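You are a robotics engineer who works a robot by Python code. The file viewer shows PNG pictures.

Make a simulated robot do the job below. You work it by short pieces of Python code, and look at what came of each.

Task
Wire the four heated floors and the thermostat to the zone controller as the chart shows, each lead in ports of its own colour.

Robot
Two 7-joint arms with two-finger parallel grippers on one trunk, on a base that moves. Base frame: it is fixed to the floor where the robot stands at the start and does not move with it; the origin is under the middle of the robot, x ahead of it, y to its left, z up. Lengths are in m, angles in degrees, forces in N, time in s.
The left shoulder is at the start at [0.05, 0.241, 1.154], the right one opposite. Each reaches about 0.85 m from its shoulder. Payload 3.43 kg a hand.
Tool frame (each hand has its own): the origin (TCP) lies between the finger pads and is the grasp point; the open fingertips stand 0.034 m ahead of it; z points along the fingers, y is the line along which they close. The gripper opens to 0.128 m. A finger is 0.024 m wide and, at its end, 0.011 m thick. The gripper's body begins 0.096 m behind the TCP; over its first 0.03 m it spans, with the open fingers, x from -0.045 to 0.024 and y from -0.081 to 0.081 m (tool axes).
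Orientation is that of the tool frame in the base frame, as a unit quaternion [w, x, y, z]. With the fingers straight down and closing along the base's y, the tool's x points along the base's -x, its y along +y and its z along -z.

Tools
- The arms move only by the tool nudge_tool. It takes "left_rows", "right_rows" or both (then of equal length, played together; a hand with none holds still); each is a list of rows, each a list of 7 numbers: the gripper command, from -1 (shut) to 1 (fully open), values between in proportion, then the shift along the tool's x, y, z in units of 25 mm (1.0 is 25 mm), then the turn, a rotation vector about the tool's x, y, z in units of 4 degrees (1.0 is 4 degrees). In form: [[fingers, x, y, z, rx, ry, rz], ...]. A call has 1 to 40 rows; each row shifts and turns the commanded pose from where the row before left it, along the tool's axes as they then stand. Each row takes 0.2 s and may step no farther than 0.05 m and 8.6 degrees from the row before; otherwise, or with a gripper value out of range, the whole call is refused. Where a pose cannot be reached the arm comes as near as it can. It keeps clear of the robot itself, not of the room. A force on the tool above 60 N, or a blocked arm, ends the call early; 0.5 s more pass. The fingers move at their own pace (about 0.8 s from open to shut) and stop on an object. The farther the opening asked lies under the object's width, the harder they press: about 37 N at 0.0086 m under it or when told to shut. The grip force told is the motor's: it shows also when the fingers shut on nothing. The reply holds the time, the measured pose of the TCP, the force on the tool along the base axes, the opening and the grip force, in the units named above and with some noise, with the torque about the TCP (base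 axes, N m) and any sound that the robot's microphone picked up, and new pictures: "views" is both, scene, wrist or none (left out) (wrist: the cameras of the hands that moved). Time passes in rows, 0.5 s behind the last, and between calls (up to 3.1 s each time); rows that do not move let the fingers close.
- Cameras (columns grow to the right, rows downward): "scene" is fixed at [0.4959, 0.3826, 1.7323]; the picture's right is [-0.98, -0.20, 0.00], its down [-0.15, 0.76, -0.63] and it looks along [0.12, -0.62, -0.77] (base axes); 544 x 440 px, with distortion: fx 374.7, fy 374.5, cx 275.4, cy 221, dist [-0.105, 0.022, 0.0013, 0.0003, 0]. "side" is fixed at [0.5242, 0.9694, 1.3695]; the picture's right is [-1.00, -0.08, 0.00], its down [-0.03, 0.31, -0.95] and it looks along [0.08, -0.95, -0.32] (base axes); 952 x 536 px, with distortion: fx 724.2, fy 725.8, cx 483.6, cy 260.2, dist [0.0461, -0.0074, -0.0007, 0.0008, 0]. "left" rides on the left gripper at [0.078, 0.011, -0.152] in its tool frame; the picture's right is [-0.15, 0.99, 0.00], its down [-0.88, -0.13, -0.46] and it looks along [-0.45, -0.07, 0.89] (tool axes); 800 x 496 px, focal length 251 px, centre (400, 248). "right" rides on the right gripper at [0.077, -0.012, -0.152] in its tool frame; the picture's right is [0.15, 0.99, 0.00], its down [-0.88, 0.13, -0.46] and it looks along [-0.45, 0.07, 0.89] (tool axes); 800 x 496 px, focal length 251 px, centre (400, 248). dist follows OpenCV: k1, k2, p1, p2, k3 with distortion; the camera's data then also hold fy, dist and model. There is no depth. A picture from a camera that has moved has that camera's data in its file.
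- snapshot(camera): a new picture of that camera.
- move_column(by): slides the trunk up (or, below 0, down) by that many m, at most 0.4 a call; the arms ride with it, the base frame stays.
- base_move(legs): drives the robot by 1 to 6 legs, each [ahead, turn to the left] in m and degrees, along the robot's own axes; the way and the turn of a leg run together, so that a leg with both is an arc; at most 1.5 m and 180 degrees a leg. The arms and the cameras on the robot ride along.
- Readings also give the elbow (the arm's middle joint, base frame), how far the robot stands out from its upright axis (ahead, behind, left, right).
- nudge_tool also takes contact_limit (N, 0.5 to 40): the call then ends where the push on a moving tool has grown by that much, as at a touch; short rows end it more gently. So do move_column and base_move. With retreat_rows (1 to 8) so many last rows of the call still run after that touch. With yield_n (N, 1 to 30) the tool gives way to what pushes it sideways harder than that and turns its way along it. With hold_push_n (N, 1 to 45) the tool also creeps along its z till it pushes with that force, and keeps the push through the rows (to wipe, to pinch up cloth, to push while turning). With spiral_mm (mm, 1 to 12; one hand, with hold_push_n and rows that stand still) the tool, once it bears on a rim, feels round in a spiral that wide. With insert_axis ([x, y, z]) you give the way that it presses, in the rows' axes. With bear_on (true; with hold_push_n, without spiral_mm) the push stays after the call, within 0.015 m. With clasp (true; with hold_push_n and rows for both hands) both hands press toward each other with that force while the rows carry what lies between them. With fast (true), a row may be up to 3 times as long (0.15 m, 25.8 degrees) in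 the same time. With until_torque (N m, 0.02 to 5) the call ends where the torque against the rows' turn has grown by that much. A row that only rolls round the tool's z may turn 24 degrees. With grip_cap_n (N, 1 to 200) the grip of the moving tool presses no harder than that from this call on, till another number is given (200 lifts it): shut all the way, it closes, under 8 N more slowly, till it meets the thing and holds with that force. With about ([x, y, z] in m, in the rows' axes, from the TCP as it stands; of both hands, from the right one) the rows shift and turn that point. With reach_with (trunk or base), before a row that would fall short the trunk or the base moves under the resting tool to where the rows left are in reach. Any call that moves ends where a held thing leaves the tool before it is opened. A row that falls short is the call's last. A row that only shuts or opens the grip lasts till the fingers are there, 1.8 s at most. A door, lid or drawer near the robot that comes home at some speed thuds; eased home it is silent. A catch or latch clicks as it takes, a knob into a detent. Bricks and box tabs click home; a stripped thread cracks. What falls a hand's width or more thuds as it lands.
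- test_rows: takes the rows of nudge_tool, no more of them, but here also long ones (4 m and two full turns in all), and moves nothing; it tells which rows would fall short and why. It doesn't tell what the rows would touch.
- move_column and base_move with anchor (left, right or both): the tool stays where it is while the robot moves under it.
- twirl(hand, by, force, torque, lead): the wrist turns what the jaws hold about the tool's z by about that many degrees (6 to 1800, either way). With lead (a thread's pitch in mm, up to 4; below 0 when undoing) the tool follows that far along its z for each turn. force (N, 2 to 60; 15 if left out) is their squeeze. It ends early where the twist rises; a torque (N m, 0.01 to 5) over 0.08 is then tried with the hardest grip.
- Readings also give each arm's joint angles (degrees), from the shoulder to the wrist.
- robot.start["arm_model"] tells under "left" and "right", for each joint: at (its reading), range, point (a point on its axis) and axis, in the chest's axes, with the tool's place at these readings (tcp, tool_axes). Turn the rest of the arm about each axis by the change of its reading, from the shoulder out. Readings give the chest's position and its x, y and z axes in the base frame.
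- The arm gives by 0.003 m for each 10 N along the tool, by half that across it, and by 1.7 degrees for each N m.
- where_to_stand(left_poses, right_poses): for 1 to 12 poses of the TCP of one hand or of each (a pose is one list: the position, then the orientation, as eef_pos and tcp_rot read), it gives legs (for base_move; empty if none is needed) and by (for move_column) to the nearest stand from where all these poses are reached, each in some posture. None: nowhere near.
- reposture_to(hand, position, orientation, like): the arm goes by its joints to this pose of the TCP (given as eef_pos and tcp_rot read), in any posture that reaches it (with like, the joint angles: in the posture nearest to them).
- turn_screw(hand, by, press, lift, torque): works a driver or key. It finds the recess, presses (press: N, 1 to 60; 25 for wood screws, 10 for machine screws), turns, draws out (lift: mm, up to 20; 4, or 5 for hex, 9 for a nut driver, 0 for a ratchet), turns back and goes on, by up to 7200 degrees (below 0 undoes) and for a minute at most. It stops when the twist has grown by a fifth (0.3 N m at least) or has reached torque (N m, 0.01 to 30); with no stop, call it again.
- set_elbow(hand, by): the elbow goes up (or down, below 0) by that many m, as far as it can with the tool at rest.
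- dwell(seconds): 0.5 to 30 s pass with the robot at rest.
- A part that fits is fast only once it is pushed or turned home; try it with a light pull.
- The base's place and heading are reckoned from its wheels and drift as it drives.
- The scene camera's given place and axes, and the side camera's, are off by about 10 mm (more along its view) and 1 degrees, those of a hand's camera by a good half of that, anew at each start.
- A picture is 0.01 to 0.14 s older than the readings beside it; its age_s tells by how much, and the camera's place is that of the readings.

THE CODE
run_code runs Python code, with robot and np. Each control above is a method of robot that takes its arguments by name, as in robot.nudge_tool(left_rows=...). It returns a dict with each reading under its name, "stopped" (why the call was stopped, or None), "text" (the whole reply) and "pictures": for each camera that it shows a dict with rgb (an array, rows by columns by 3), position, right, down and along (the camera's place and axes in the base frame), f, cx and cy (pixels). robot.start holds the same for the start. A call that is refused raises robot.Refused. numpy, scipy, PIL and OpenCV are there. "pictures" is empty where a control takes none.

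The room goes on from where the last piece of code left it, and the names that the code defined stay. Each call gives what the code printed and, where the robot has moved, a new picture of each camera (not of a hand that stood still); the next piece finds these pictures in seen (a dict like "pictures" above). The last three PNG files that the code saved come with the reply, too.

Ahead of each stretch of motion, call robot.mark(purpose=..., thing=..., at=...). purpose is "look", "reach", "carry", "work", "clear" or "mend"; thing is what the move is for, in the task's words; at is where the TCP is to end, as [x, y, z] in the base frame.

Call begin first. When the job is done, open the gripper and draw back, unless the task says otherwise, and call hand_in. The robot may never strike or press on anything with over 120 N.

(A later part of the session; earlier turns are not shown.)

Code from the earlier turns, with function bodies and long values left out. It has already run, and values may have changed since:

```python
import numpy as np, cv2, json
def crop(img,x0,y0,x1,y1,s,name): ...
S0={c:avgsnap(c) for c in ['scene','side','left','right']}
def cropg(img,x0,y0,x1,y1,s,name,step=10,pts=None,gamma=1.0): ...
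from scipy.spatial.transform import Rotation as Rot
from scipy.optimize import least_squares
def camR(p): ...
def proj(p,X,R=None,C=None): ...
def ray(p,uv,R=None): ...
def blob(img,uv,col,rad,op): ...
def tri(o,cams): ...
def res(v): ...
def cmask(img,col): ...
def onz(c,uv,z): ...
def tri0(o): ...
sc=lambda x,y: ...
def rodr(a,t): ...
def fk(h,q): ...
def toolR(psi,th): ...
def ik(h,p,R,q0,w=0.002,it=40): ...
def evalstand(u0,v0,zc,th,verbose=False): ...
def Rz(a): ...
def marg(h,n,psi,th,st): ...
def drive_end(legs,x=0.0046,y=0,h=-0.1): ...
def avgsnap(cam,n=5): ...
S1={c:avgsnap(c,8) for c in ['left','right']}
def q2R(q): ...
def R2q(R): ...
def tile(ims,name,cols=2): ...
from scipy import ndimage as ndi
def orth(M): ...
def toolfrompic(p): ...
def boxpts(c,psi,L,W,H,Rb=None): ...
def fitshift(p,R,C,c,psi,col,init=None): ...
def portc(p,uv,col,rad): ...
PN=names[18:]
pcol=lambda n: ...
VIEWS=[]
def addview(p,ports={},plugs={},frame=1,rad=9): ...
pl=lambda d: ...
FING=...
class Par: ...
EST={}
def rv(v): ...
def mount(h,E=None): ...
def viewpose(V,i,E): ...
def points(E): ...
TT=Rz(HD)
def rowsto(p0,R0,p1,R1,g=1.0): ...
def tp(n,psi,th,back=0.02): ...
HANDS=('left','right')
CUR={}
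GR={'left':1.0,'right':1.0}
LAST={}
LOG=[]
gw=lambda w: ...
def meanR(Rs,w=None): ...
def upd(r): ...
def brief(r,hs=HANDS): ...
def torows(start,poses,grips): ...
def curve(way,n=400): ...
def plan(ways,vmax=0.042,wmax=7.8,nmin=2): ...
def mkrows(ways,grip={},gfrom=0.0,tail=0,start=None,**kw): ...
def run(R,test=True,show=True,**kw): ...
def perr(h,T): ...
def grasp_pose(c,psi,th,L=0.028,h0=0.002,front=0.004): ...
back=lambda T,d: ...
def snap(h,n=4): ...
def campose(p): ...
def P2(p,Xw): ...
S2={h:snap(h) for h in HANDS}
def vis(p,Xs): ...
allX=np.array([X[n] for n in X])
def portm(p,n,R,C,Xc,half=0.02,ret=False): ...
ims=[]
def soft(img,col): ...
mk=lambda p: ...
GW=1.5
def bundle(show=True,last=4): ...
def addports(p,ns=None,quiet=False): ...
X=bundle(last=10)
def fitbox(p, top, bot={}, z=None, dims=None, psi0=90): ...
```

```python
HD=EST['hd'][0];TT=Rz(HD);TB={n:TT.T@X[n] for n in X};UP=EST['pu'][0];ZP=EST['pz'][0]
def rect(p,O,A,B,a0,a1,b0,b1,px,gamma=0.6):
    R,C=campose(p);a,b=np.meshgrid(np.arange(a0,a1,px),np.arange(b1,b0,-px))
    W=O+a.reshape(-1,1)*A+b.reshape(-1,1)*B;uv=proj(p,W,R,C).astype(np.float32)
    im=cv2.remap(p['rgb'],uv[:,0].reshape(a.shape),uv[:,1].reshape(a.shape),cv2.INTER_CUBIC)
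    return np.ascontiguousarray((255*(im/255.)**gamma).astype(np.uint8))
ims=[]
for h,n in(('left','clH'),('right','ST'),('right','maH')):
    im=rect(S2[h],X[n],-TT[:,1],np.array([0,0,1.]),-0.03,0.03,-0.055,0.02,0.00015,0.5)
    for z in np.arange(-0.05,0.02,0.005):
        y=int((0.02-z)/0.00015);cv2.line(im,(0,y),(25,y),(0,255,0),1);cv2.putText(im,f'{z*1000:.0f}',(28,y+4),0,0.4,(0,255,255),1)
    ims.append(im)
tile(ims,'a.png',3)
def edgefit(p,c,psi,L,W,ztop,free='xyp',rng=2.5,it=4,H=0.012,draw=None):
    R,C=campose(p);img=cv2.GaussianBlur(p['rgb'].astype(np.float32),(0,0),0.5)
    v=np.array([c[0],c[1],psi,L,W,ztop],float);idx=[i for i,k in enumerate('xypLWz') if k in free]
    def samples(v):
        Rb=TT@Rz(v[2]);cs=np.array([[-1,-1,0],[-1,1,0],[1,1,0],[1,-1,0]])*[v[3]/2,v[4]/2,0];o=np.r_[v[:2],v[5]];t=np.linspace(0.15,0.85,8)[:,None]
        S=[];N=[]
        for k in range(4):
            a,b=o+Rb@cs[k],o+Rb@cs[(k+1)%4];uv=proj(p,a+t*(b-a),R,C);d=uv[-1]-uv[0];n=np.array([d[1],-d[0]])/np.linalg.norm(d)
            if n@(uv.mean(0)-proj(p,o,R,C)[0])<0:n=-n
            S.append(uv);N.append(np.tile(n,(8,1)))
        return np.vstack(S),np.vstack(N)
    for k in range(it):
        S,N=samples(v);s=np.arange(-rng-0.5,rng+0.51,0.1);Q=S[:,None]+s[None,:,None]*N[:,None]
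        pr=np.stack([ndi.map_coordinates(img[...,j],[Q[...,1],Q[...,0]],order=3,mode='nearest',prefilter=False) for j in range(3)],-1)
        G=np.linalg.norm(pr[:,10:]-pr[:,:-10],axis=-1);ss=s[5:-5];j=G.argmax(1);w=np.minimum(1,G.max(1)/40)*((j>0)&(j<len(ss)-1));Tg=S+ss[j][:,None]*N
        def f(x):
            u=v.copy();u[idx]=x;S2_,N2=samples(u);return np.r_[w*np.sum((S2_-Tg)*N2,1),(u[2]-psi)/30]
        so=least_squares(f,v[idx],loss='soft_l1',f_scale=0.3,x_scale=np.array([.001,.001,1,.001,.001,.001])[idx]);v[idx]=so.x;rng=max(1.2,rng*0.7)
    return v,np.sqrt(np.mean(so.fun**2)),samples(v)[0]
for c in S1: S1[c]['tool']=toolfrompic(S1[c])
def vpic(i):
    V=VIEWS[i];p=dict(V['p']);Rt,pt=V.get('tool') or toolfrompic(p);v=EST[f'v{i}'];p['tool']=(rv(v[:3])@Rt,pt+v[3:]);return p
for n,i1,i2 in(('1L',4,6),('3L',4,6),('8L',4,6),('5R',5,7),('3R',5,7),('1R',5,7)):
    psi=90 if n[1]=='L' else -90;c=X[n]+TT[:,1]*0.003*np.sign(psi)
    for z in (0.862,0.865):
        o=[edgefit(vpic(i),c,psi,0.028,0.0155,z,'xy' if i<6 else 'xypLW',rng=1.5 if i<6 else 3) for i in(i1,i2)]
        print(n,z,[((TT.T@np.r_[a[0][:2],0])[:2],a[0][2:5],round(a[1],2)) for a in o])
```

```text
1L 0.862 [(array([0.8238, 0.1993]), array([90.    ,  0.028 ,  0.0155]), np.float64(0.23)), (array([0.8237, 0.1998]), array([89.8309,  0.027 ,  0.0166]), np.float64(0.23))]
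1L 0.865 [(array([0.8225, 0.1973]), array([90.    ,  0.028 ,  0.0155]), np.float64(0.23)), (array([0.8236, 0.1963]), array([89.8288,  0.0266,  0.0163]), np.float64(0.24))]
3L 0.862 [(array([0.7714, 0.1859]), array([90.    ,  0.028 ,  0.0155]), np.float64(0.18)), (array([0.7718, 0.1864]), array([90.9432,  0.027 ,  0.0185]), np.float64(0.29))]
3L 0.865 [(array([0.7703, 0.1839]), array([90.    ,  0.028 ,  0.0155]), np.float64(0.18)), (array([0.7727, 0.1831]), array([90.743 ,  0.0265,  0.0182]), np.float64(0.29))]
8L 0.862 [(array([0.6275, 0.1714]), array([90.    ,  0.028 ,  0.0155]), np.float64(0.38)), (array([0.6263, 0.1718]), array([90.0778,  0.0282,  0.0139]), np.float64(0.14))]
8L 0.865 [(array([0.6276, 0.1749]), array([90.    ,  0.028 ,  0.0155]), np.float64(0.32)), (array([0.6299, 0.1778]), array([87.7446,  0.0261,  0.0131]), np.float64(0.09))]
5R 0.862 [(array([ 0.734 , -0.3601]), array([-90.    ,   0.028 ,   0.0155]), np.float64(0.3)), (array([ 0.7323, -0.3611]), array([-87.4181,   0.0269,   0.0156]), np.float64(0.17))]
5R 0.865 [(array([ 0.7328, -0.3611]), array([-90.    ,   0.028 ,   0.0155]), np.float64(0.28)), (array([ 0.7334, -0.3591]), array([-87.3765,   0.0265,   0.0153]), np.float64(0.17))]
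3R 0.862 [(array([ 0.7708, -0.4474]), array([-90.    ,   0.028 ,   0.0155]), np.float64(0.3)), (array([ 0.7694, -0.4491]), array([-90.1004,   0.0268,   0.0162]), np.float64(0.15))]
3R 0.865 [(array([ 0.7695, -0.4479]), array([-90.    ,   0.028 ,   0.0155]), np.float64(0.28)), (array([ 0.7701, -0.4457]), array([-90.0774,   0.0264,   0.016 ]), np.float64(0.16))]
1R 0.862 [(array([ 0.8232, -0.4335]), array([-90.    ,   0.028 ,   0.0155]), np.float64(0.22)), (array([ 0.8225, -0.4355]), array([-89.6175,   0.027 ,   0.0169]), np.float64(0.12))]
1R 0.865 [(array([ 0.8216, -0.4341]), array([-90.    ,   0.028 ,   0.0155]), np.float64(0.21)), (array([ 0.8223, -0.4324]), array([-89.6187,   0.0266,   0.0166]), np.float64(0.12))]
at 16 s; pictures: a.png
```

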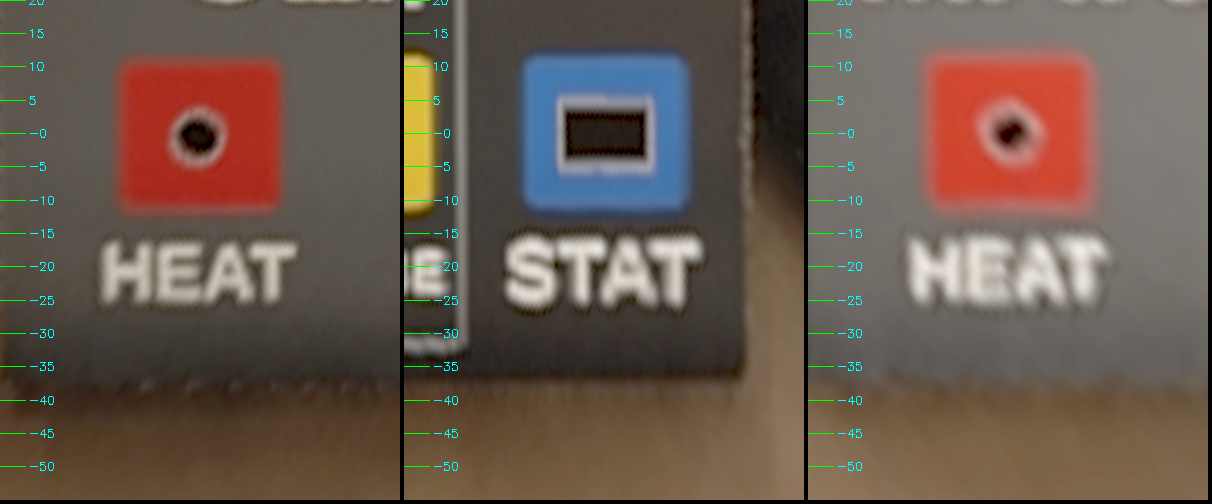

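```python
ZT=ZP-0.038;PL,PW,PH=0.0265,0.016,0.012
VAR={h:0.0004**2 for h in HANDS}
for h,i in(('left',6),('right',7)): Rt,pt=vpic(i)['tool'];CUR[h]=(pt,Rt)
def applyrows(T,rows):
    p,R=T
    for w in rows: p=p+R@np.array(w[1:4])*0.025;R=R@rv(np.radians(4*np.array(w[4:7])))
    return p,R
def fuse(h,p,R,var=0.0005**2):
    k=VAR[h]/(VAR[h]+var);p0,R0=CUR[h];CUR[h]=(p0+k*(p-p0),meanR([R0,R],[1-k+1e-9,k]));VAR[h]*=(1-k)
def run(R,test=True,show=True,free=True,**kw):
    if test:
        t=robot.test_rows(**R)['text']
        if 'every row is in reach' not in t: print('NOT RUN:',t);raise RuntimeError('reach')
    r=robot.nudge_tool(**R,**kw);LAST.clear();LAST.update(r);LOG.append({k:v for k,v in r.items() if k!='pictures'})
    for h in HANDS:
        pm,Rm=np.array(r[h+'_eef_pos'],float),q2R(r[h+'_tcp_rot'])
        if h+'_rows' in R:
            GR[h]=R[h+'_rows'][-1][0];T=applyrows(CUR[h],R[h+'_rows']);d=np.linalg.norm(T[0]-CUR[h][0])
            VAR[h]+=(0.0002+0.003*d)**2;CUR[h]=T
            if r['stopped'] or not free or np.linalg.norm(pm-T[0])>0.003: VAR[h]=1.0
            if show and free: print('  ',h,'reading-pred',((TT.T@(pm-T[0]))*1000).round(1),np.degrees(TT.T@Rot.from_matrix(Rm@T[1].T).as_rotvec()).round(2))
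        else: VAR[h]+=0.00015**2
        fuse(h,pm,Rm)
    if show: brief(r,[h for h in HANDS if h+'_rows' in R])
    return r
def snap(h,n=4,q=False):
    p=avgsnap(h,n);Rt,pt=toolfrompic(p)
    if not q: print(h,'pic-est',((TT.T@(pt-CUR[h][0]))*1000).round(1),np.degrees(TT.T@Rot.from_matrix(Rt@CUR[h][1].T).as_rotvec()).round(2))
    fuse(h,pt,Rt);p['tool']=(CUR[h][1].copy(),CUR[h][0].copy());return p
def grasp_pose(c,psi,th,h0=0.0017,front=0.0035):
    R=TT@toolR(psi,th);d=TT@Rz(psi)[:,0]
    K=np.r_[c[:2],ZT+h0]+d*(PL/2-front-0.024*np.cos(np.radians(th)))
    return K-R@np.array([0.012,0,0.034]),R
PIN={'r':0.0095,'y':0.014,'b':0.012}
def inhand(T,c,psi):  # plug frame (x = axis) in the tool frame
    return T[1].T@(np.r_[c[:2],ZT+PH/2]-T[0]),T[1].T@TT@Rz(psi)
def port_pose(G,n,gap,dv=0,dz=0,roll=0):  # gap: plug body's front to the port's face
    Rp=TT@Rot.from_euler('x',roll,degrees=True).as_matrix();c=X[n]+TT@np.array([-gap-PL/2,dv,dz]);R=Rp@G[1].T
    return c-R@G[0],R
def join(*Rs):
    return {k:sum([R[k] for R in Rs],[]) for k in Rs[0]}
def hold(n,**g): return {h+'_rows':[[float(v),0,0,0,0,0,0]]*n for h,v in g.items()}
def testseq(seq):
    R={}
    for h,Ts in seq.items(): R[h+'_rows']=torows(CUR[h],Ts,[GR[h]]*len(Ts))
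    return robot.test_rows(**R)['text']
up=lambda T,dz,du=0,dv=0:(T[0]+TT@np.array([du,dv,dz]),T[1])
cL=TT@np.array([0.8235,0.1975,0]);cR=TT@np.array([0.8224,-0.4337,0])
GL=grasp_pose(cL,89.7,25);GRt=grasp_pose(cR,-89.6,25)
GI={'left':inhand(GL,cL,89.7),'right':inhand(GRt,cR,-89.6)};print(GI['left'][0])
print(testseq({'left':[GL,up(GL,0.04),port_pose(GI['left'],'slH',0.025),port_pose(GI['left'],'slH',-0.006)],'right':[GRt,up(GRt,0.04),port_pose(GI['right'],'2H',0.025),port_pose(GI['right'],'2H',-0.006)]}))
robot.mark(purpose='reach',thing='red lead, both plugs',at=[float(x) for x in GRt[0]])
R_=mkrows({'left':[up(GL,0.022,0,-0.008),GL],'right':[up(GRt,0.025,0,0.008),GRt]},{'left':gw(0.025),'right':gw(0.025)},vmax=0.016,tail=1)
print(len(R_['left_rows']))
r=run(R_)
```

```text
[-0.0007 -0.      0.0352]
every row is in reach
10
   left reading-pred [-0.1  0.4 -0.1] [-0.09  0.3  -0.18]
   right reading-pred [-0.3  0.6 -1.1] [-0.04  0.3  -0.  ]
t 18.3 stopped None {"left joints allow a turn about the tool's z of": [130.0, -210.0], "right joints allow a turn about the tool's z of": [200.0, -140.0]}
  left uvz [0.8233 0.1824 0.8897] F [-0.5 -0.1  0.7] w 0.0253 g 0.0 q [98.5, 41.4, -124.0, 90.4, -100.6, 80.5, -40.4]
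  right uvz [ 0.822  -0.4176  0.8887] F [-0.8 -0.5  0.3] w 0.0253 g 0.0 q [97.5, 25.4, -122.4, 89.3, -93.7, 83.5, -25.9]
at 18 s; pictures: scene, right, left, side
```

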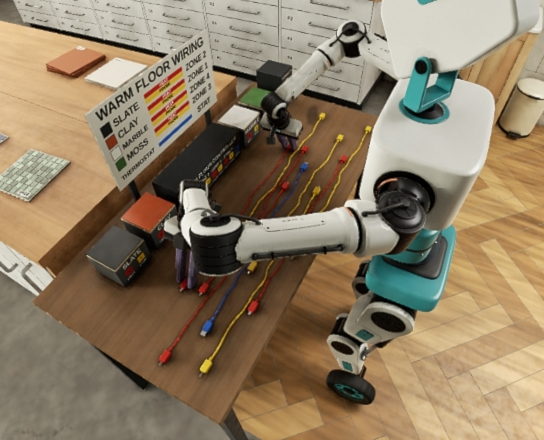

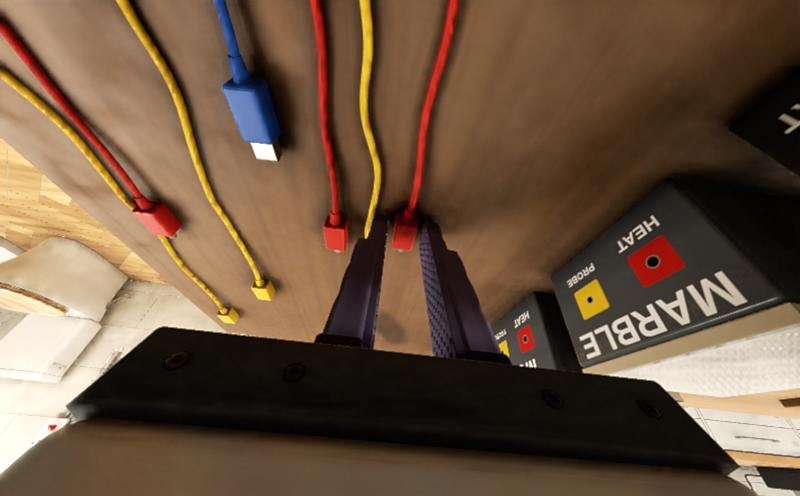

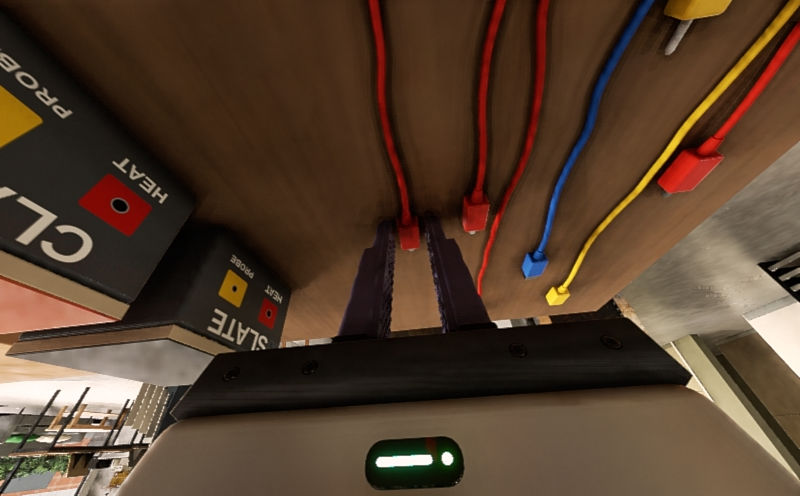

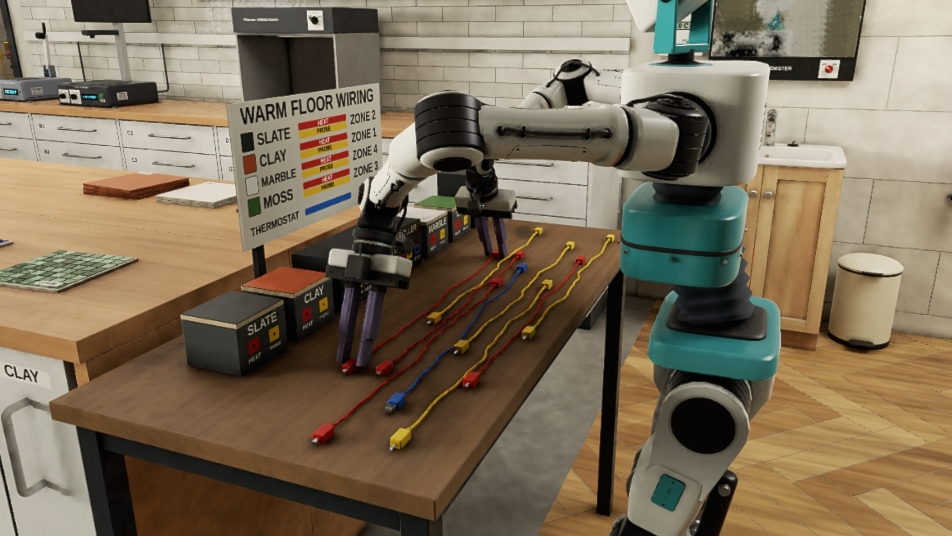

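```python
S3={h:snap(h) for h in HANDS}
for h in HANDS: addports(S3[h])
X=bundle(last=4)
ims=[]
for h,c,psi in(('left',cL,89.7),('right',cR,-89.6)):
    v,e,S=edgefit(S3[h],c,psi,PL,PW,ZT+PH,'xypLW',rng=2.5);print(h,TT.T@np.r_[v[:2],0],v[2:],e, inhand(CUR[h],v[:2],v[2])[0])
    ims.append(cropg(S3[h]['rgb'],375,195,445,265,10,None,5,pts=S[::2],gamma=0.6))
tile(ims,'a.png')
cropg(avgsnap('side')['rgb'],320,335,400,390,10,'b.png',5,gamma=0.7)
```

```text
left pic-est [-1.1 -1.8 -0.6] [0.12 0.09 0.13]
right pic-est [ 1.4  0.1 -0.2] [-0.09  0.04 -0.14]
left ports ['slH', 'slP', 'clH']
right ports ['maH', 'maP', 'moH']
6 left 4 rms 0.05 max 0.09 [-0.   -0.03  0.02  0.01 -0.04  0.38]
7 right 4 rms 0.1 max 0.24 [ 0.01  0.01  0.02  0.04  0.26 -0.15]
8 left 3 rms 0.03 max 0.04 [ 0.01  0.02 -0.01 -0.04 -0.02 -0.24]
9 right 3 rms 0.05 max 0.07 [ 0.   -0.01 -0.01 -0.04 -0.18  0.1 ]
left fing [-0.  -0.1 -0.   0.3 -0.1  0.4 -0.1 -0.3  0.   0.   0.1 -0.3]
right fing [ 0.2 -0.1 -0.1  0.3 -0.1  0.1  0.1 -0.2]
heleft [ 0.0118 -0.0078 -0.0135  0.0058 -0.0053 -0.0015] +- [0.0016 0.0015 0.0015 0.0004 0.0004 0.0006]
heright [ 0.0054 -0.001  -0.002  -0.0022 -0.0021  0.0108] +- [0.0016 0.0016 0.0015 0.0004 0.0004 0.0005]
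hd [-16.7157] +- [0.0582]
pu [0.9657] +- [0.0005]
pz [0.8903] +- [0.0006]
fg [-0.0002  0.001  -0.0001] +- [0.0001 0.0002 0.0005]
pv [ 0.2504  0.2007  0.1109  0.0611 -0.0267 -0.0581 -0.0965 -0.1282 -0.1667 -0.1983 -0.2366 -0.2685 -0.3065 -0.3894 -0.4394 -0.53   -0.5799 -0.6901] [ 0.0001 -0.0001  0.     -0.0001 -0.0001  0.    ]
left [0.8233 0.1971 0.    ] [88.7064  0.0271  0.0161  0.8643] 0.12761033532069663 [-0.0008 -0.0003  0.0349]
right [ 0.8224 -0.4319  0.    ] [-89.3449   0.026    0.016    0.8643] 0.20136258068908722 [ 0.0003 -0.0001  0.0339]
at 18 s; pictures: a.png, b.png
```

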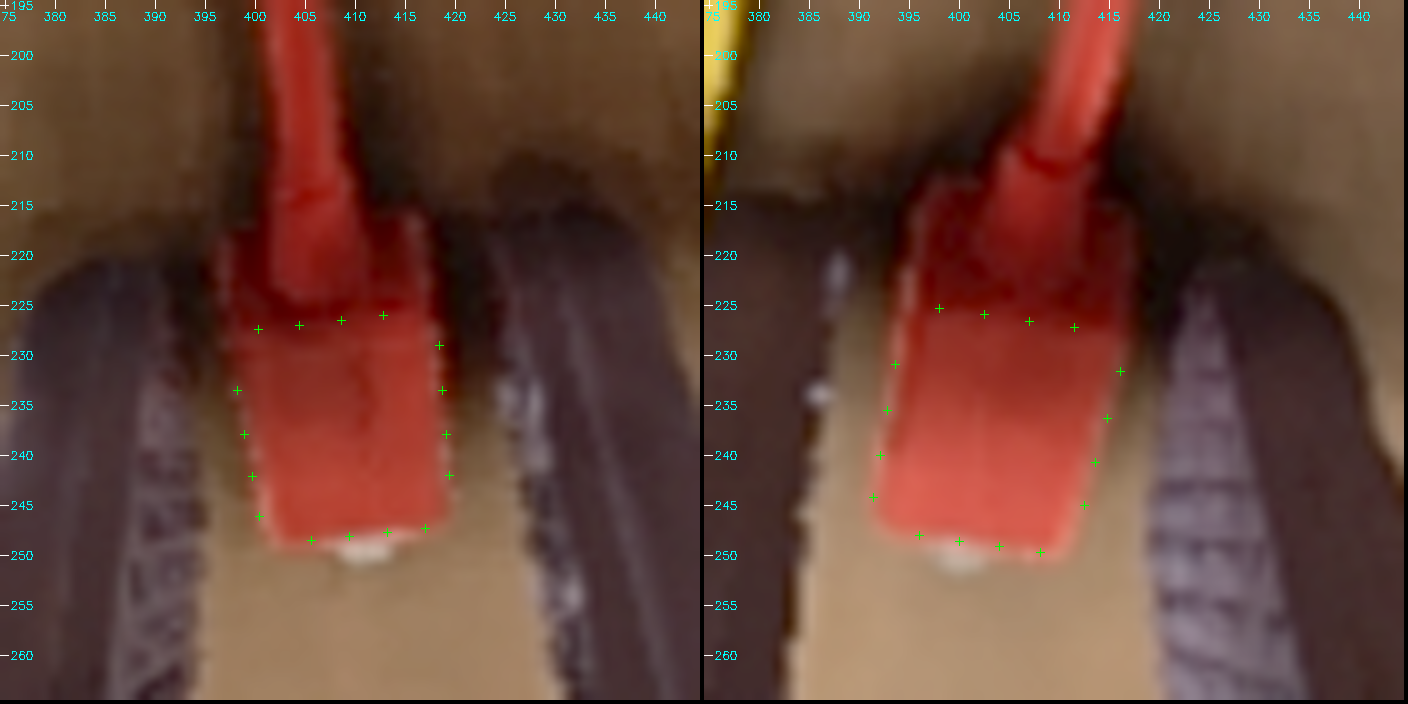

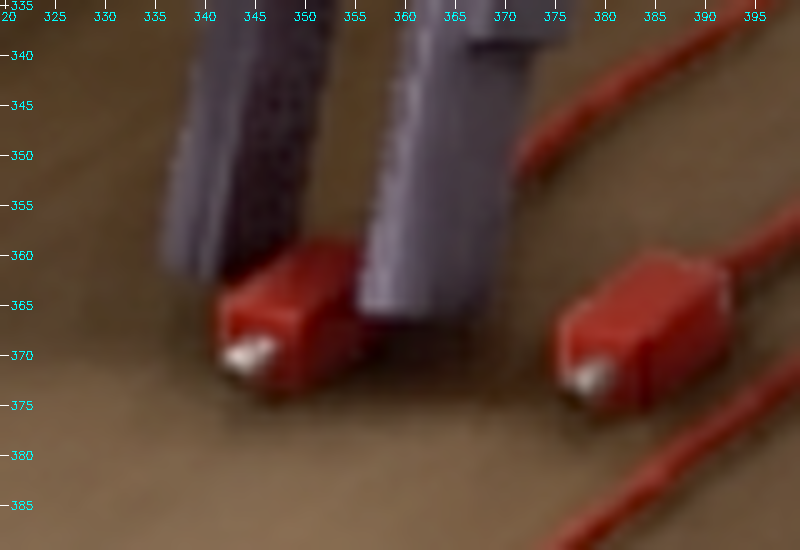

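```python
def refresh():
    global HD,TT,TB,UP,ZP,ZT
    HD=EST['hd'][0];TT=Rz(HD);TB={n:TT.T@X[n] for n in X};UP=EST['pu'][0];ZP=EST['pz'][0];ZT=ZP-0.038
refresh()
for h,i in(('left',8),('right',9)): Rt,pt=vpic(i)['tool'];CUR[h]=(pt,Rt)
def snap(h,n=4,q=False):
    p=avgsnap(h,n);Rt,pt=toolfrompic(p)
    if not q: print(h,'pic-est',((TT.T@(pt-CUR[h][0]))*1000).round(1),np.degrees(TT.T@Rot.from_matrix(Rt@CUR[h][1].T).as_rotvec()).round(2))
    fuse(h,pt,Rt,0.0009**2);p['tool']=(CUR[h][1].copy(),CUR[h][0].copy());return p
def setGI(h,p,c,psi):
    v,e,S=edgefit(p,c,psi,PL,PW,ZT+PH,'xyp',rng=2.5);T=(p['tool'][1],p['tool'][0])
    t,_=inhand(T,v[:2],v[2]);t[1]=0
    zt=T[1].T@np.array([0,0,1.]);zt[1]=0;zt/=np.linalg.norm(zt);y=np.array([0,1.,0])
    GI[h]=(t,np.array([np.cross(y,zt),y,zt]).T);print(h,'in hand',t,'tilt',np.degrees(np.arctan2(-zt[0],-zt[2])).round(2),round(e,2))
setGI('left',vpic(8),cL,89.7);setGI('right',vpic(9),cR,-89.6)
robot.mark(purpose='reach',thing='red lead, both plugs',at=[float(x) for x in CUR['right'][0]])
r=run(hold(1,left=-1,right=-1),test=False)
def plug_pose(h,u,v,z,psi):
    Rp=TT@Rz(psi);R=Rp@GI[h][1].T;return TT@np.array([u,v,z])-R@GI[h][0],R
if all(0.010<r[h+'_gripper_width']<0.019 for h in HANDS):
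    PLf=port_pose(GI['left'],'slH',0.020);PRf=port_pose(GI['right'],'2H',0.020)
    robot.mark(purpose='carry',thing='red lead to Slate HEAT and Zone 2 HEAT',at=[float(x) for x in PLf[0]])
    W={'left':[plug_pose('left',0.826,0.190,0.885,85),plug_pose('left',0.86,0.205,0.905,50),plug_pose('left',0.905,0.245,0.897,6),PLf],
       'right':[plug_pose('right',0.826,-0.41,0.89,-85),plug_pose('right',0.85,-0.25,0.91,-50),plug_pose('right',0.90,-0.11,0.899,-8),PRf]}
    R_=mkrows(W,vmax=0.03,tail=1);print(len(R_['left_rows']))
    r=run(R_)
```

```text
left in hand [-0.0007  0.      0.0345] tilt 24.99 0.13
right in hand [0.0003 0.     0.0338] tilt 25.05 0.21
   left reading-pred [0.4 0.9 0.4] [-0.09  0.08 -0.12]
   right reading-pred [-0.7  0.3 -0.4] [0.01 0.11 0.06]
t 19.0 stopped None {"left joints allow a turn about the tool's z of": [130.0, -210.0], "right joints allow a turn about the tool's z of": [200.0, -140.0]}
  left uvz [0.8232 0.1827 0.8897] F [-0.3  0.3 -0.2] w 0.0148 g 37.0 q [98.6, 41.4, -124.0, 90.4, -100.6, 80.5, -40.4]
  right uvz [ 0.8221 -0.4174  0.8887] F [ 0.1  0.  -0.4] w 0.0146 g 36.8 q [97.5, 25.5, -122.4, 89.3, -93.7, 83.5, -25.9]
16
   left reading-pred [ 0.8 -1.5 -0.3] [0.03 0.01 0.11]
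   right reading-pred [0.5 0.1 1.4] [-0.08 -0.42 -0.16]
t 22.6 stopped None {"left joints allow a turn about the tool's z of": [10.0, -320.0], "right joints allow a turn about the tool's z of": [280.0, -70.0]}
  left uvz [0.9181 0.249  0.921 ] F [-0.   0.4 -0.6] w 0.0148 g 36.9 q [100.2, 60.2, -119.9, 82.4, -92.4, 46.8, -155.7]
  right uvz [ 0.9189 -0.0964  0.9225] F [-0.4 -0.  -0.4] w 0.0146 g 37.2 q [93.6, -9.1, -113.1, 60.7, -101.0, 63.7, -102.2]
at 23 s; pictures: scene, right, left, side
```

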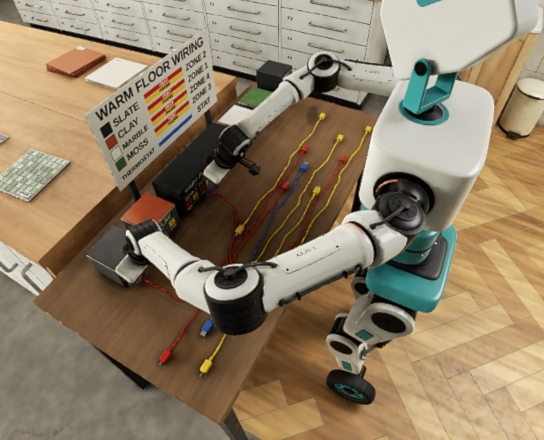

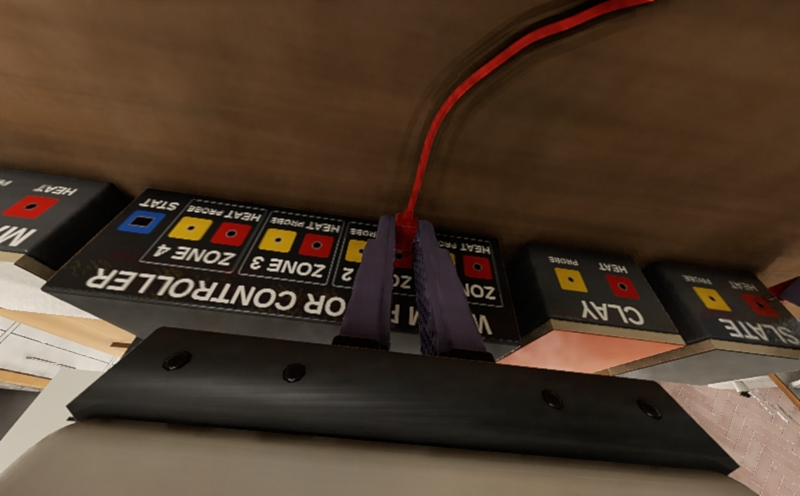

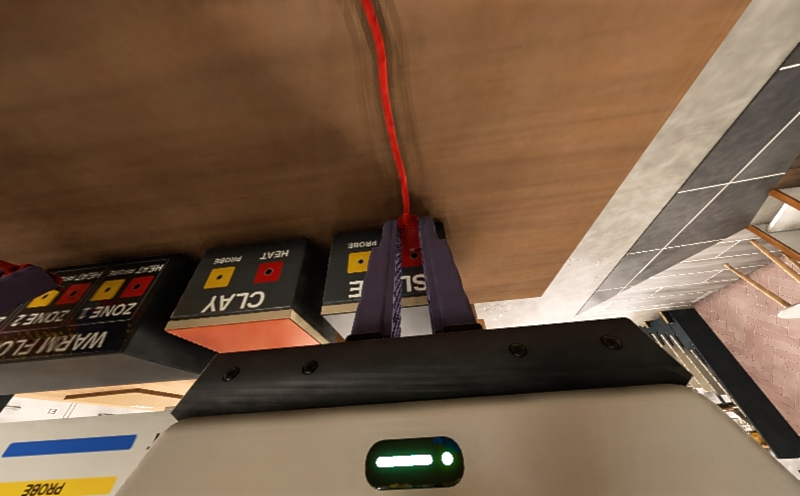

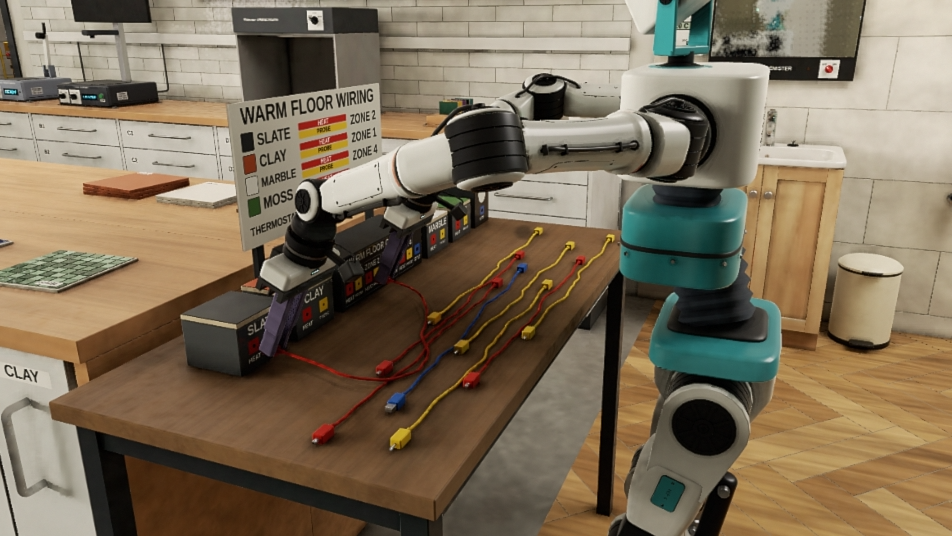

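```python
S4={h:snap(h) for h in HANDS}
for h in HANDS: addports(S4[h])
X=bundle(last=2);refresh()
for h,i in(('left',len(VIEWS)-2),('right',len(VIEWS)-1)): Rt,pt=vpic(i)['tool'];CUR[h]=(pt,Rt);S4[h]['tool']=(Rt,pt)
def plugworld(h,T=None):
    T=T or CUR[h];return T[0]+T[1]@GI[h][0],T[1]@GI[h][1]
def showheld(h,p,n,col,gamma=0.6):
    c,Rp=plugworld(h,(p['tool'][1],p['tool'][0]))
    pts=[c+Rp@np.array(a) for a in([-PL/2,-PW/2,PH/2],[-PL/2,PW/2,PH/2],[PL/2,-PW/2,PH/2],[PL/2,PW/2,PH/2],[PL/2+PIN[col],0,0])]+[X[n]]
    return cropg(p['rgb'],370,200,440,285,9,None,5,pts=P2(p,np.array(pts)),gamma=gamma)
for h,n in(('left','slH'),('right','2H')):
    c,Rp=plugworld(h);print(h,'tip-port',(TT.T@(c+Rp[:,0]*(PL/2+PIN['r'])-X[n])*1000).round(1),np.degrees(Rot.from_matrix(TT.T@Rp).as_rotvec()).round(2))
tile([showheld('left',S4['left'],'slH','r'),showheld('right',S4['right'],'2H','r')],'a.png')
sd=avgsnap('side');c,Rp=plugworld('left')
cropg(sd['rgb'],230,300,480,420,5.5,'b.png',10,gamma=0.7,pts=P2(sd,np.array([c,c+Rp[:,0]*(PL/2+PIN['r']),X['slH']])))
```

```text
left pic-est [-0.2  1.5 -0.1] [ 0.04 -0.02  0.26]
right pic-est [-0.2  1.4 -1.3] [ 0.13 -0.04  0.06]
left ports ['clH', 'clP', '1H', '1P', '2H']
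right ports ['slH', 'slP', 'clH', 'clP', '1H', '3H', '3P', '4H', '4P', 'ST', 'maH']
10 left 5 rms 0.08 max 0.19 [-0.01 -0.    0.05  0.18 -0.04  0.1 ]
11 right 11 rms 0.04 max 0.12 [ 0.03 -0.    0.05 -0.03  0.24 -0.06]
left fing [-0.  -0.1 -0.   0.2 -0.1  0.4 -0.1 -0.2  0.1  0.   0.1 -0.3]
right fing [ 0.1 -0.1 -0.2  0.3 -0.   0.1  0.1 -0.2]
heleft [ 0.0113 -0.008  -0.0145  0.0059 -0.0055 -0.0017] +- [0.0013 0.0014 0.0013 0.0004 0.0003 0.0005]
heright [ 0.0044 -0.0006 -0.0027 -0.0023 -0.0024  0.0108] +- [0.0011 0.0015 0.0012 0.0003 0.0003 0.0004]
hd [-16.7328] +- [0.05]
pu [0.9659] +- [0.0003]
pz [0.8903] +- [0.0005]
fg [-0.0002  0.001  -0.0002] +- [0.0001 0.0001 0.0005]
pv [ 0.251   0.2012  0.1113  0.0614 -0.0257 -0.0578 -0.0962 -0.1277 -0.1661 -0.198  -0.2361 -0.2681 -0.3061 -0.3891 -0.4391 -0.5296 -0.5795 -0.6897] [ 0.      0.     -0.     -0.0001 -0.      0.    ]
left tip-port [-10.1  -0.8  -0.1] [ 0.01 -0.    0.18]
right tip-port [-10.1   0.6   1.1] [-0.01 -0.36 -0.06]
at 23 s; pictures: a.png, b.png
```

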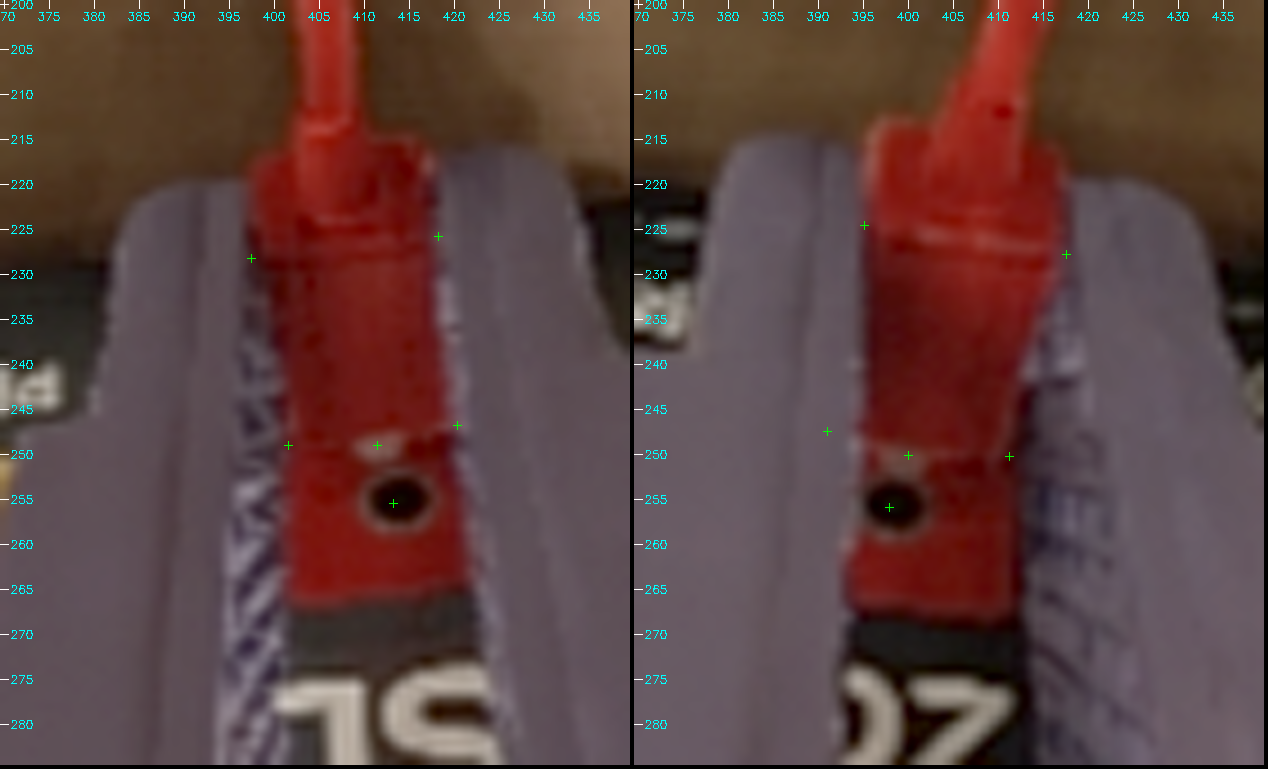

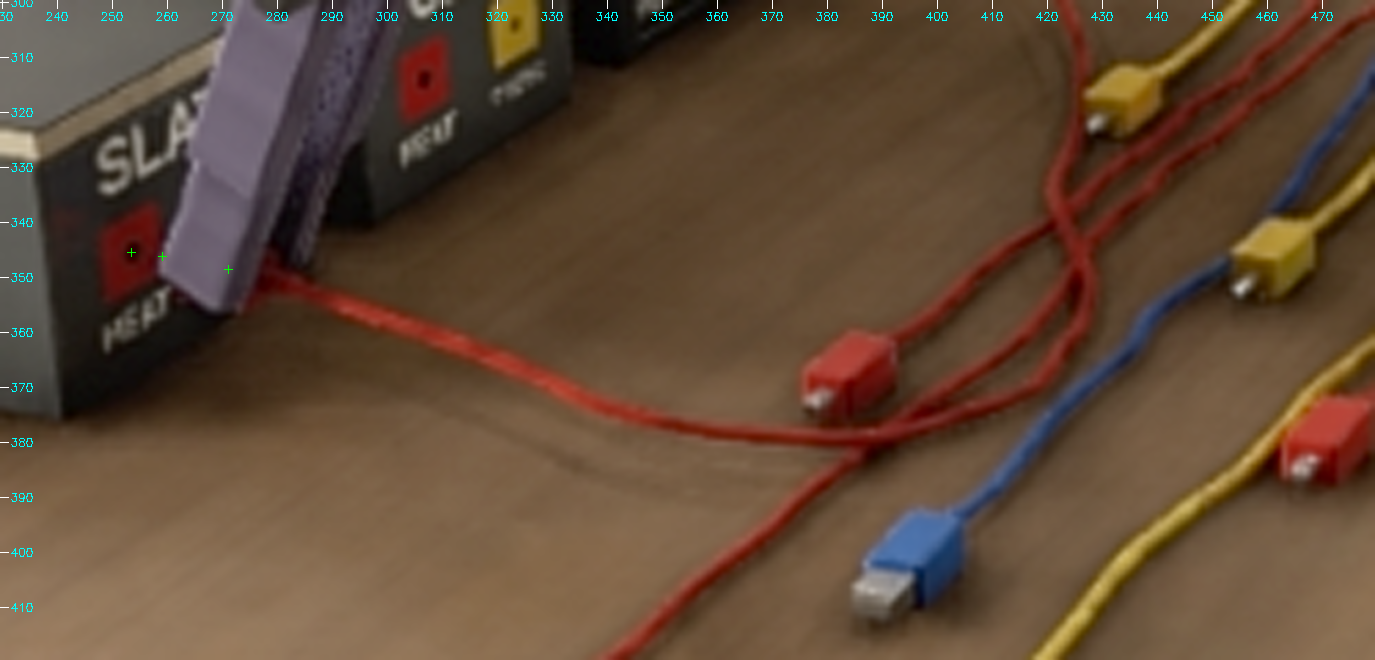

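```python
def gapof(h,n):
    c,Rp=plugworld(h);e=TT.T@(c+Rp[:,0]*PL/2-X[n]);return (e*1000*[-1,1,1]).round(1)
def line(h,n,gaps,dv=0,dz=0,roll=0):
    return torows(CUR[h],[port_pose(GI[h],n,g,dv,dz,roll) for g in gaps],[GR[h]]*len(gaps))
robot.mark(purpose='work',thing='red plug into Slate HEAT',at=[float(x) for x in port_pose(GI['left'],'slH',0)[0]])
r=run({'left_rows':line('left','slH',[0.017,0.014,0.012,0.0105,0.009,0.0075,0.006,0.0045,0.003])},contact_limit=5,free=False)
print(r['text']);print('gap,dv,dz',gapof('left','slH'))
```

```text
t 24.0 stopped stopped in row 5 (left hand): the force on the tool changed by as much as was asked; the commanded pose now lies on the row's line, as far along as the tool got {"left joints allow a turn about the tool's z of": [10.0, -330.0], 'stopped in row 5 (left hand)': "the force on the tool changed by as much as was asked; the commanded pose now lies on the row's line, as far along as the tool got"}
  left uvz [0.9252 0.2512 0.9223] F [0.4 0.2 1.3] w 0.0148 g 36.9 q [99.6, 59.2, -119.2, 80.3, -91.1, 46.7, -157.7]
t: 24.0
left_eef_pos: [0.9583, -0.0258, 0.9223]
left_tcp_rot: [0.215, 0.145, 0.965, -0.031]
left_force: [0.4, 0.1, 1.3]
left_ft_torque: [-0.02, -0.08, 0.03]
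left_gripper_width: 0.0148
left_grip_force: 36.9
left_joint angles: [99.6, 59.2, -119.2, 80.3, -91.1, 46.7, -157.7]
left_elbow: [0.6157, 0.1438, 1.234]
right_eef_pos: [0.8523, -0.357, 0.9228]
right_tcp_rot: [0.218, 0.143, 0.965, -0.033]
right_force: [-0.4, -0.8, -0.7]
right_ft_torque: [-0.01, 0.02, 0.0]
right_gripper_width: 0.0146
right_grip_force: 36.8
right_joint angles: [93.6, -9.1, -113.1, 60.7, -100.9, 63.8, -102.1]
right_elbow: [0.5611, -0.5382, 1.2222]
left joints allow a turn about the tool's z of: [10.0, -330.0]
trunk travel left (down, up): [-0.386, 0.016]
robot x, y, heading: [0.269, -0.2753, -15.7]
stands out: [0.624, 0.28, 0.564, 0.299]
chest position: [0.2664, -0.2737, 1.2133]
chest axes: [[0.9627, -0.2705, 0.0002], [0.2705, 0.9627, 0.0001], [-0.0002, 0.0, 1.0]]
stopped in row 5 (left hand): the force on the tool changed by as much as was asked; the commanded pose now lies on the row's line, as far along as the tool got
gap,dv,dz [12.2  0.1  1.1]
at 24 s; pictures: scene, left, side
```

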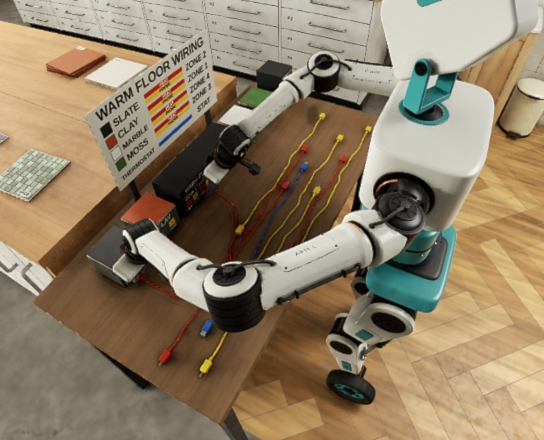

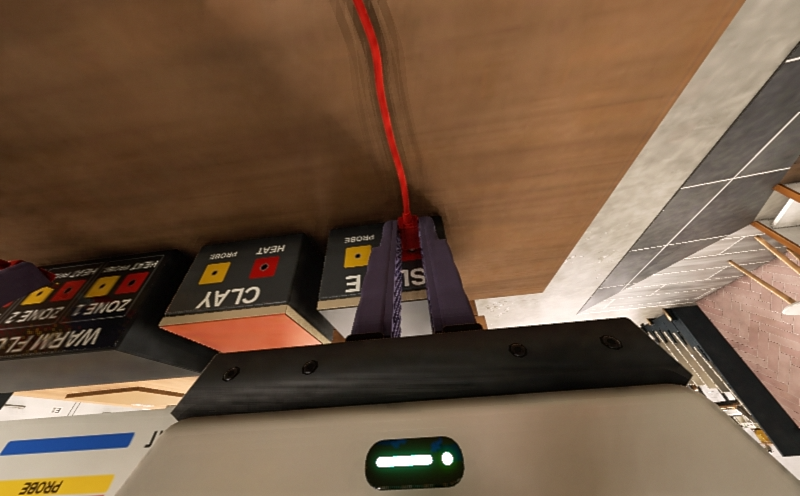

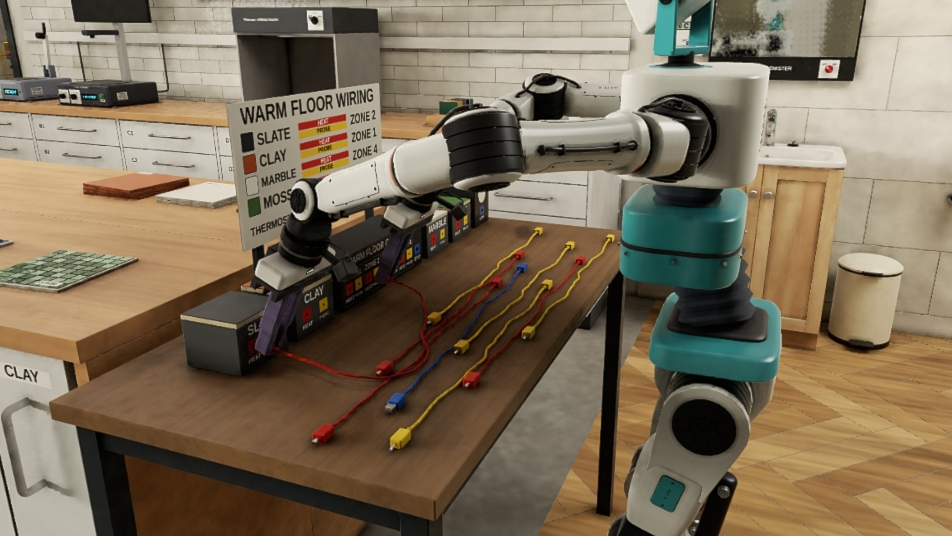

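```python
def locate(p,h,var=None,quiet=False):
    # refine the tool pose of this picture against the ports
    R,C=campose(p);o={}
    for n in PN:
        uv=proj(p,X[n],R,C)[0]
        if ((X[n]-C)@R)[2]<0.03 or not(15<uv[0]<785 and 15<uv[1]<480): continue
        m=portm(p,n,R,C,X[n],half=0.019)
        if m is not None and abs(m[1][0]-0.0238)<0.0010 and abs(m[1][1]-0.0221)<0.0011: o[n]=m[0]
    if not o: print(h,'no ports seen');return
    Rt,pt=p['tool'];Rm,tm=mount(h);Xs=np.array([X[n] for n in o]);U=np.array(list(o.values()))
    sg=np.hypot(0.15,0.0001*251/((Xs-C)@R)[:,2])[:,None];sp=np.sqrt(min(VAR[h],0.001**2))+0.0002
    def f(v):
        R2=rv(v[:3])@Rt;return np.r_[((proj(p,Xs,R2@Rm,pt+v[3:]+R2@tm)-U)/sg).ravel(),v[:3]/np.radians(0.1),v[3:]/sp]
    so=least_squares(f,np.zeros(6),loss='soft_l1',x_scale=1e-3);v=so.x
    p['tool']=(rv(v[:3])@Rt,pt+v[3:]);CUR[h]=(p['tool'][1].copy(),p['tool'][0].copy());VAR[h]=0.0003**2
    if not quiet: print(h,'located by',len(o),'shift',(TT.T@v[3:]*1000).round(1),np.degrees(TT.T@v[:3]).round(2),'rms',np.sqrt(np.mean(so.fun[:-6]**2)).round(2))
p=snap('left');locate(p,'left');print(gapof('left','slH'))
sd=avgsnap('side');c,Rp=plugworld('left')
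tile([showheld('left',S4['left'],'slH','r'),showheld('left',p,'slH','r')],'a.png')
tile([cropg(p['rgb'],395,235,430,270,18,None,5,gamma=0.5),cropg(sd['rgb'],240,325,290,365,15,None,5,gamma=0.6,pts=P2(sd,np.array([c,c+Rp[:,0]*(PL/2+PIN['r']),X['slH']])))],'b.png')
# pin lengths from earlier close pictures
for nm,pp,c,psi,uv in(('red 8L',vpic(6),TT@np.array([0.6285,0.1709,0]),90.4,(609.3,181.5)),('blue 5R',vpic(7),TT@np.array([0.7326,-0.3613,0]),-88,(315.7,150.2))):
    d=TT@Rz(psi)[:,0]
    for Lp in(0.008,0.010,0.012,0.014):print(nm,Lp,P2(pp,np.r_[c[:2],ZT+0.006+(0.0022 if psi>0 else 0.0038)]+d*(PL/2+Lp)),uv)
```

```text
left pic-est [ 1.3 -0.2 -0.7] [-0.01 -0.1   0.15]
left located by 6 shift [-0.3  0.6  0.8] [-0.04 -0.01  0.01] rms 0.75
[12.2  0.6  1.8]
red 8L 0.008 [[611.4358 181.8973]] (609.3, 181.5)
red 8L 0.01 [[610.2247 183.455 ]] (609.3, 181.5)
red 8L 0.012 [[609.0305 184.9912]] (609.3, 181.5)
red 8L 0.014 [[607.8526 186.5062]] (609.3, 181.5)
blue 5R 0.008 [[313.912  148.4744]] (315.7, 150.2)
blue 5R 0.01 [[314.3231 150.3372]] (315.7, 150.2)
blue 5R 0.012 [[314.7284 152.1737]] (315.7, 150.2)
blue 5R 0.014 [[315.1279 153.9843]] (315.7, 150.2)
at 24 s; pictures: a.png, b.png
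```

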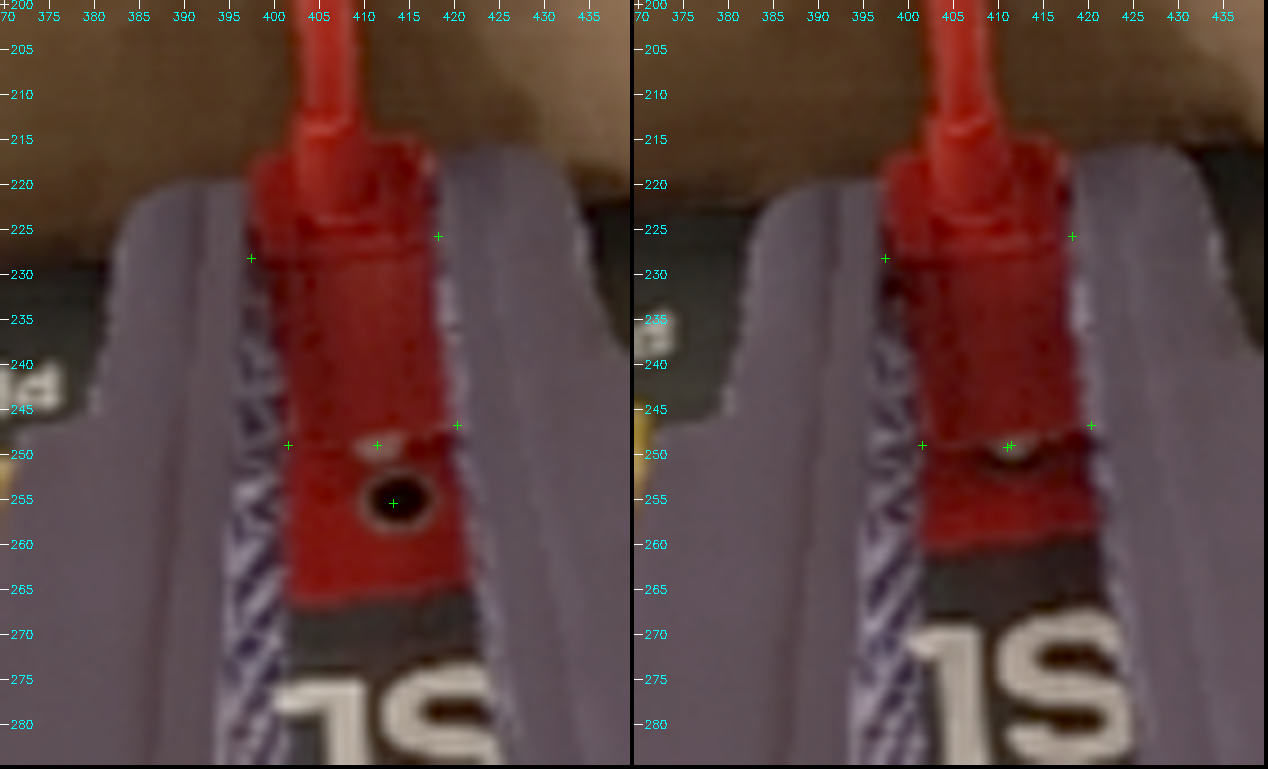

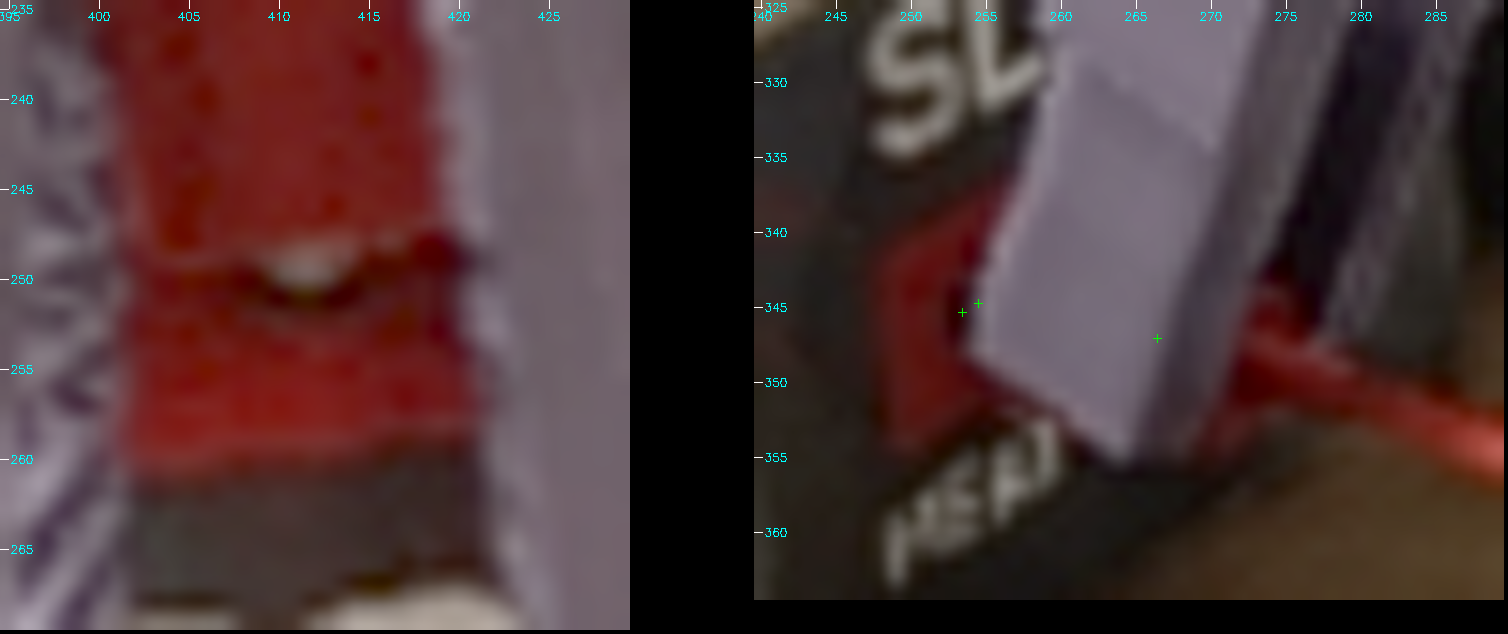

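```python
tile([cropg(S3['left']['rgb'],650,125,735,205,8,None,5,gamma=0.7),cropg(S3['right']['rgb'],210,60,300,170,7,None,5,gamma=0.7),cropg(S3['left']['rgb'],655,0,745,65,7,None,5,gamma=0.7),cropg(S2['left']['rgb'],580,20,660,90,8,None,5,gamma=0.7)],'a.png')
tile([cropg(S0['side']['rgb'],305,415,340,450,18,None,5,gamma=0.7),cropg(S0['side']['rgb'],382,422,417,457,18,None,5,gamma=0.7),cropg(S3['right']['rgb'],125,190,190,245,10,None,5,gamma=0.7),cropg(S0['side']['rgb'],378,385,413,420,18,None,5,gamma=0.7)],'b.png')
```

```text
at 24 s; pictures: a.png, b.png
```

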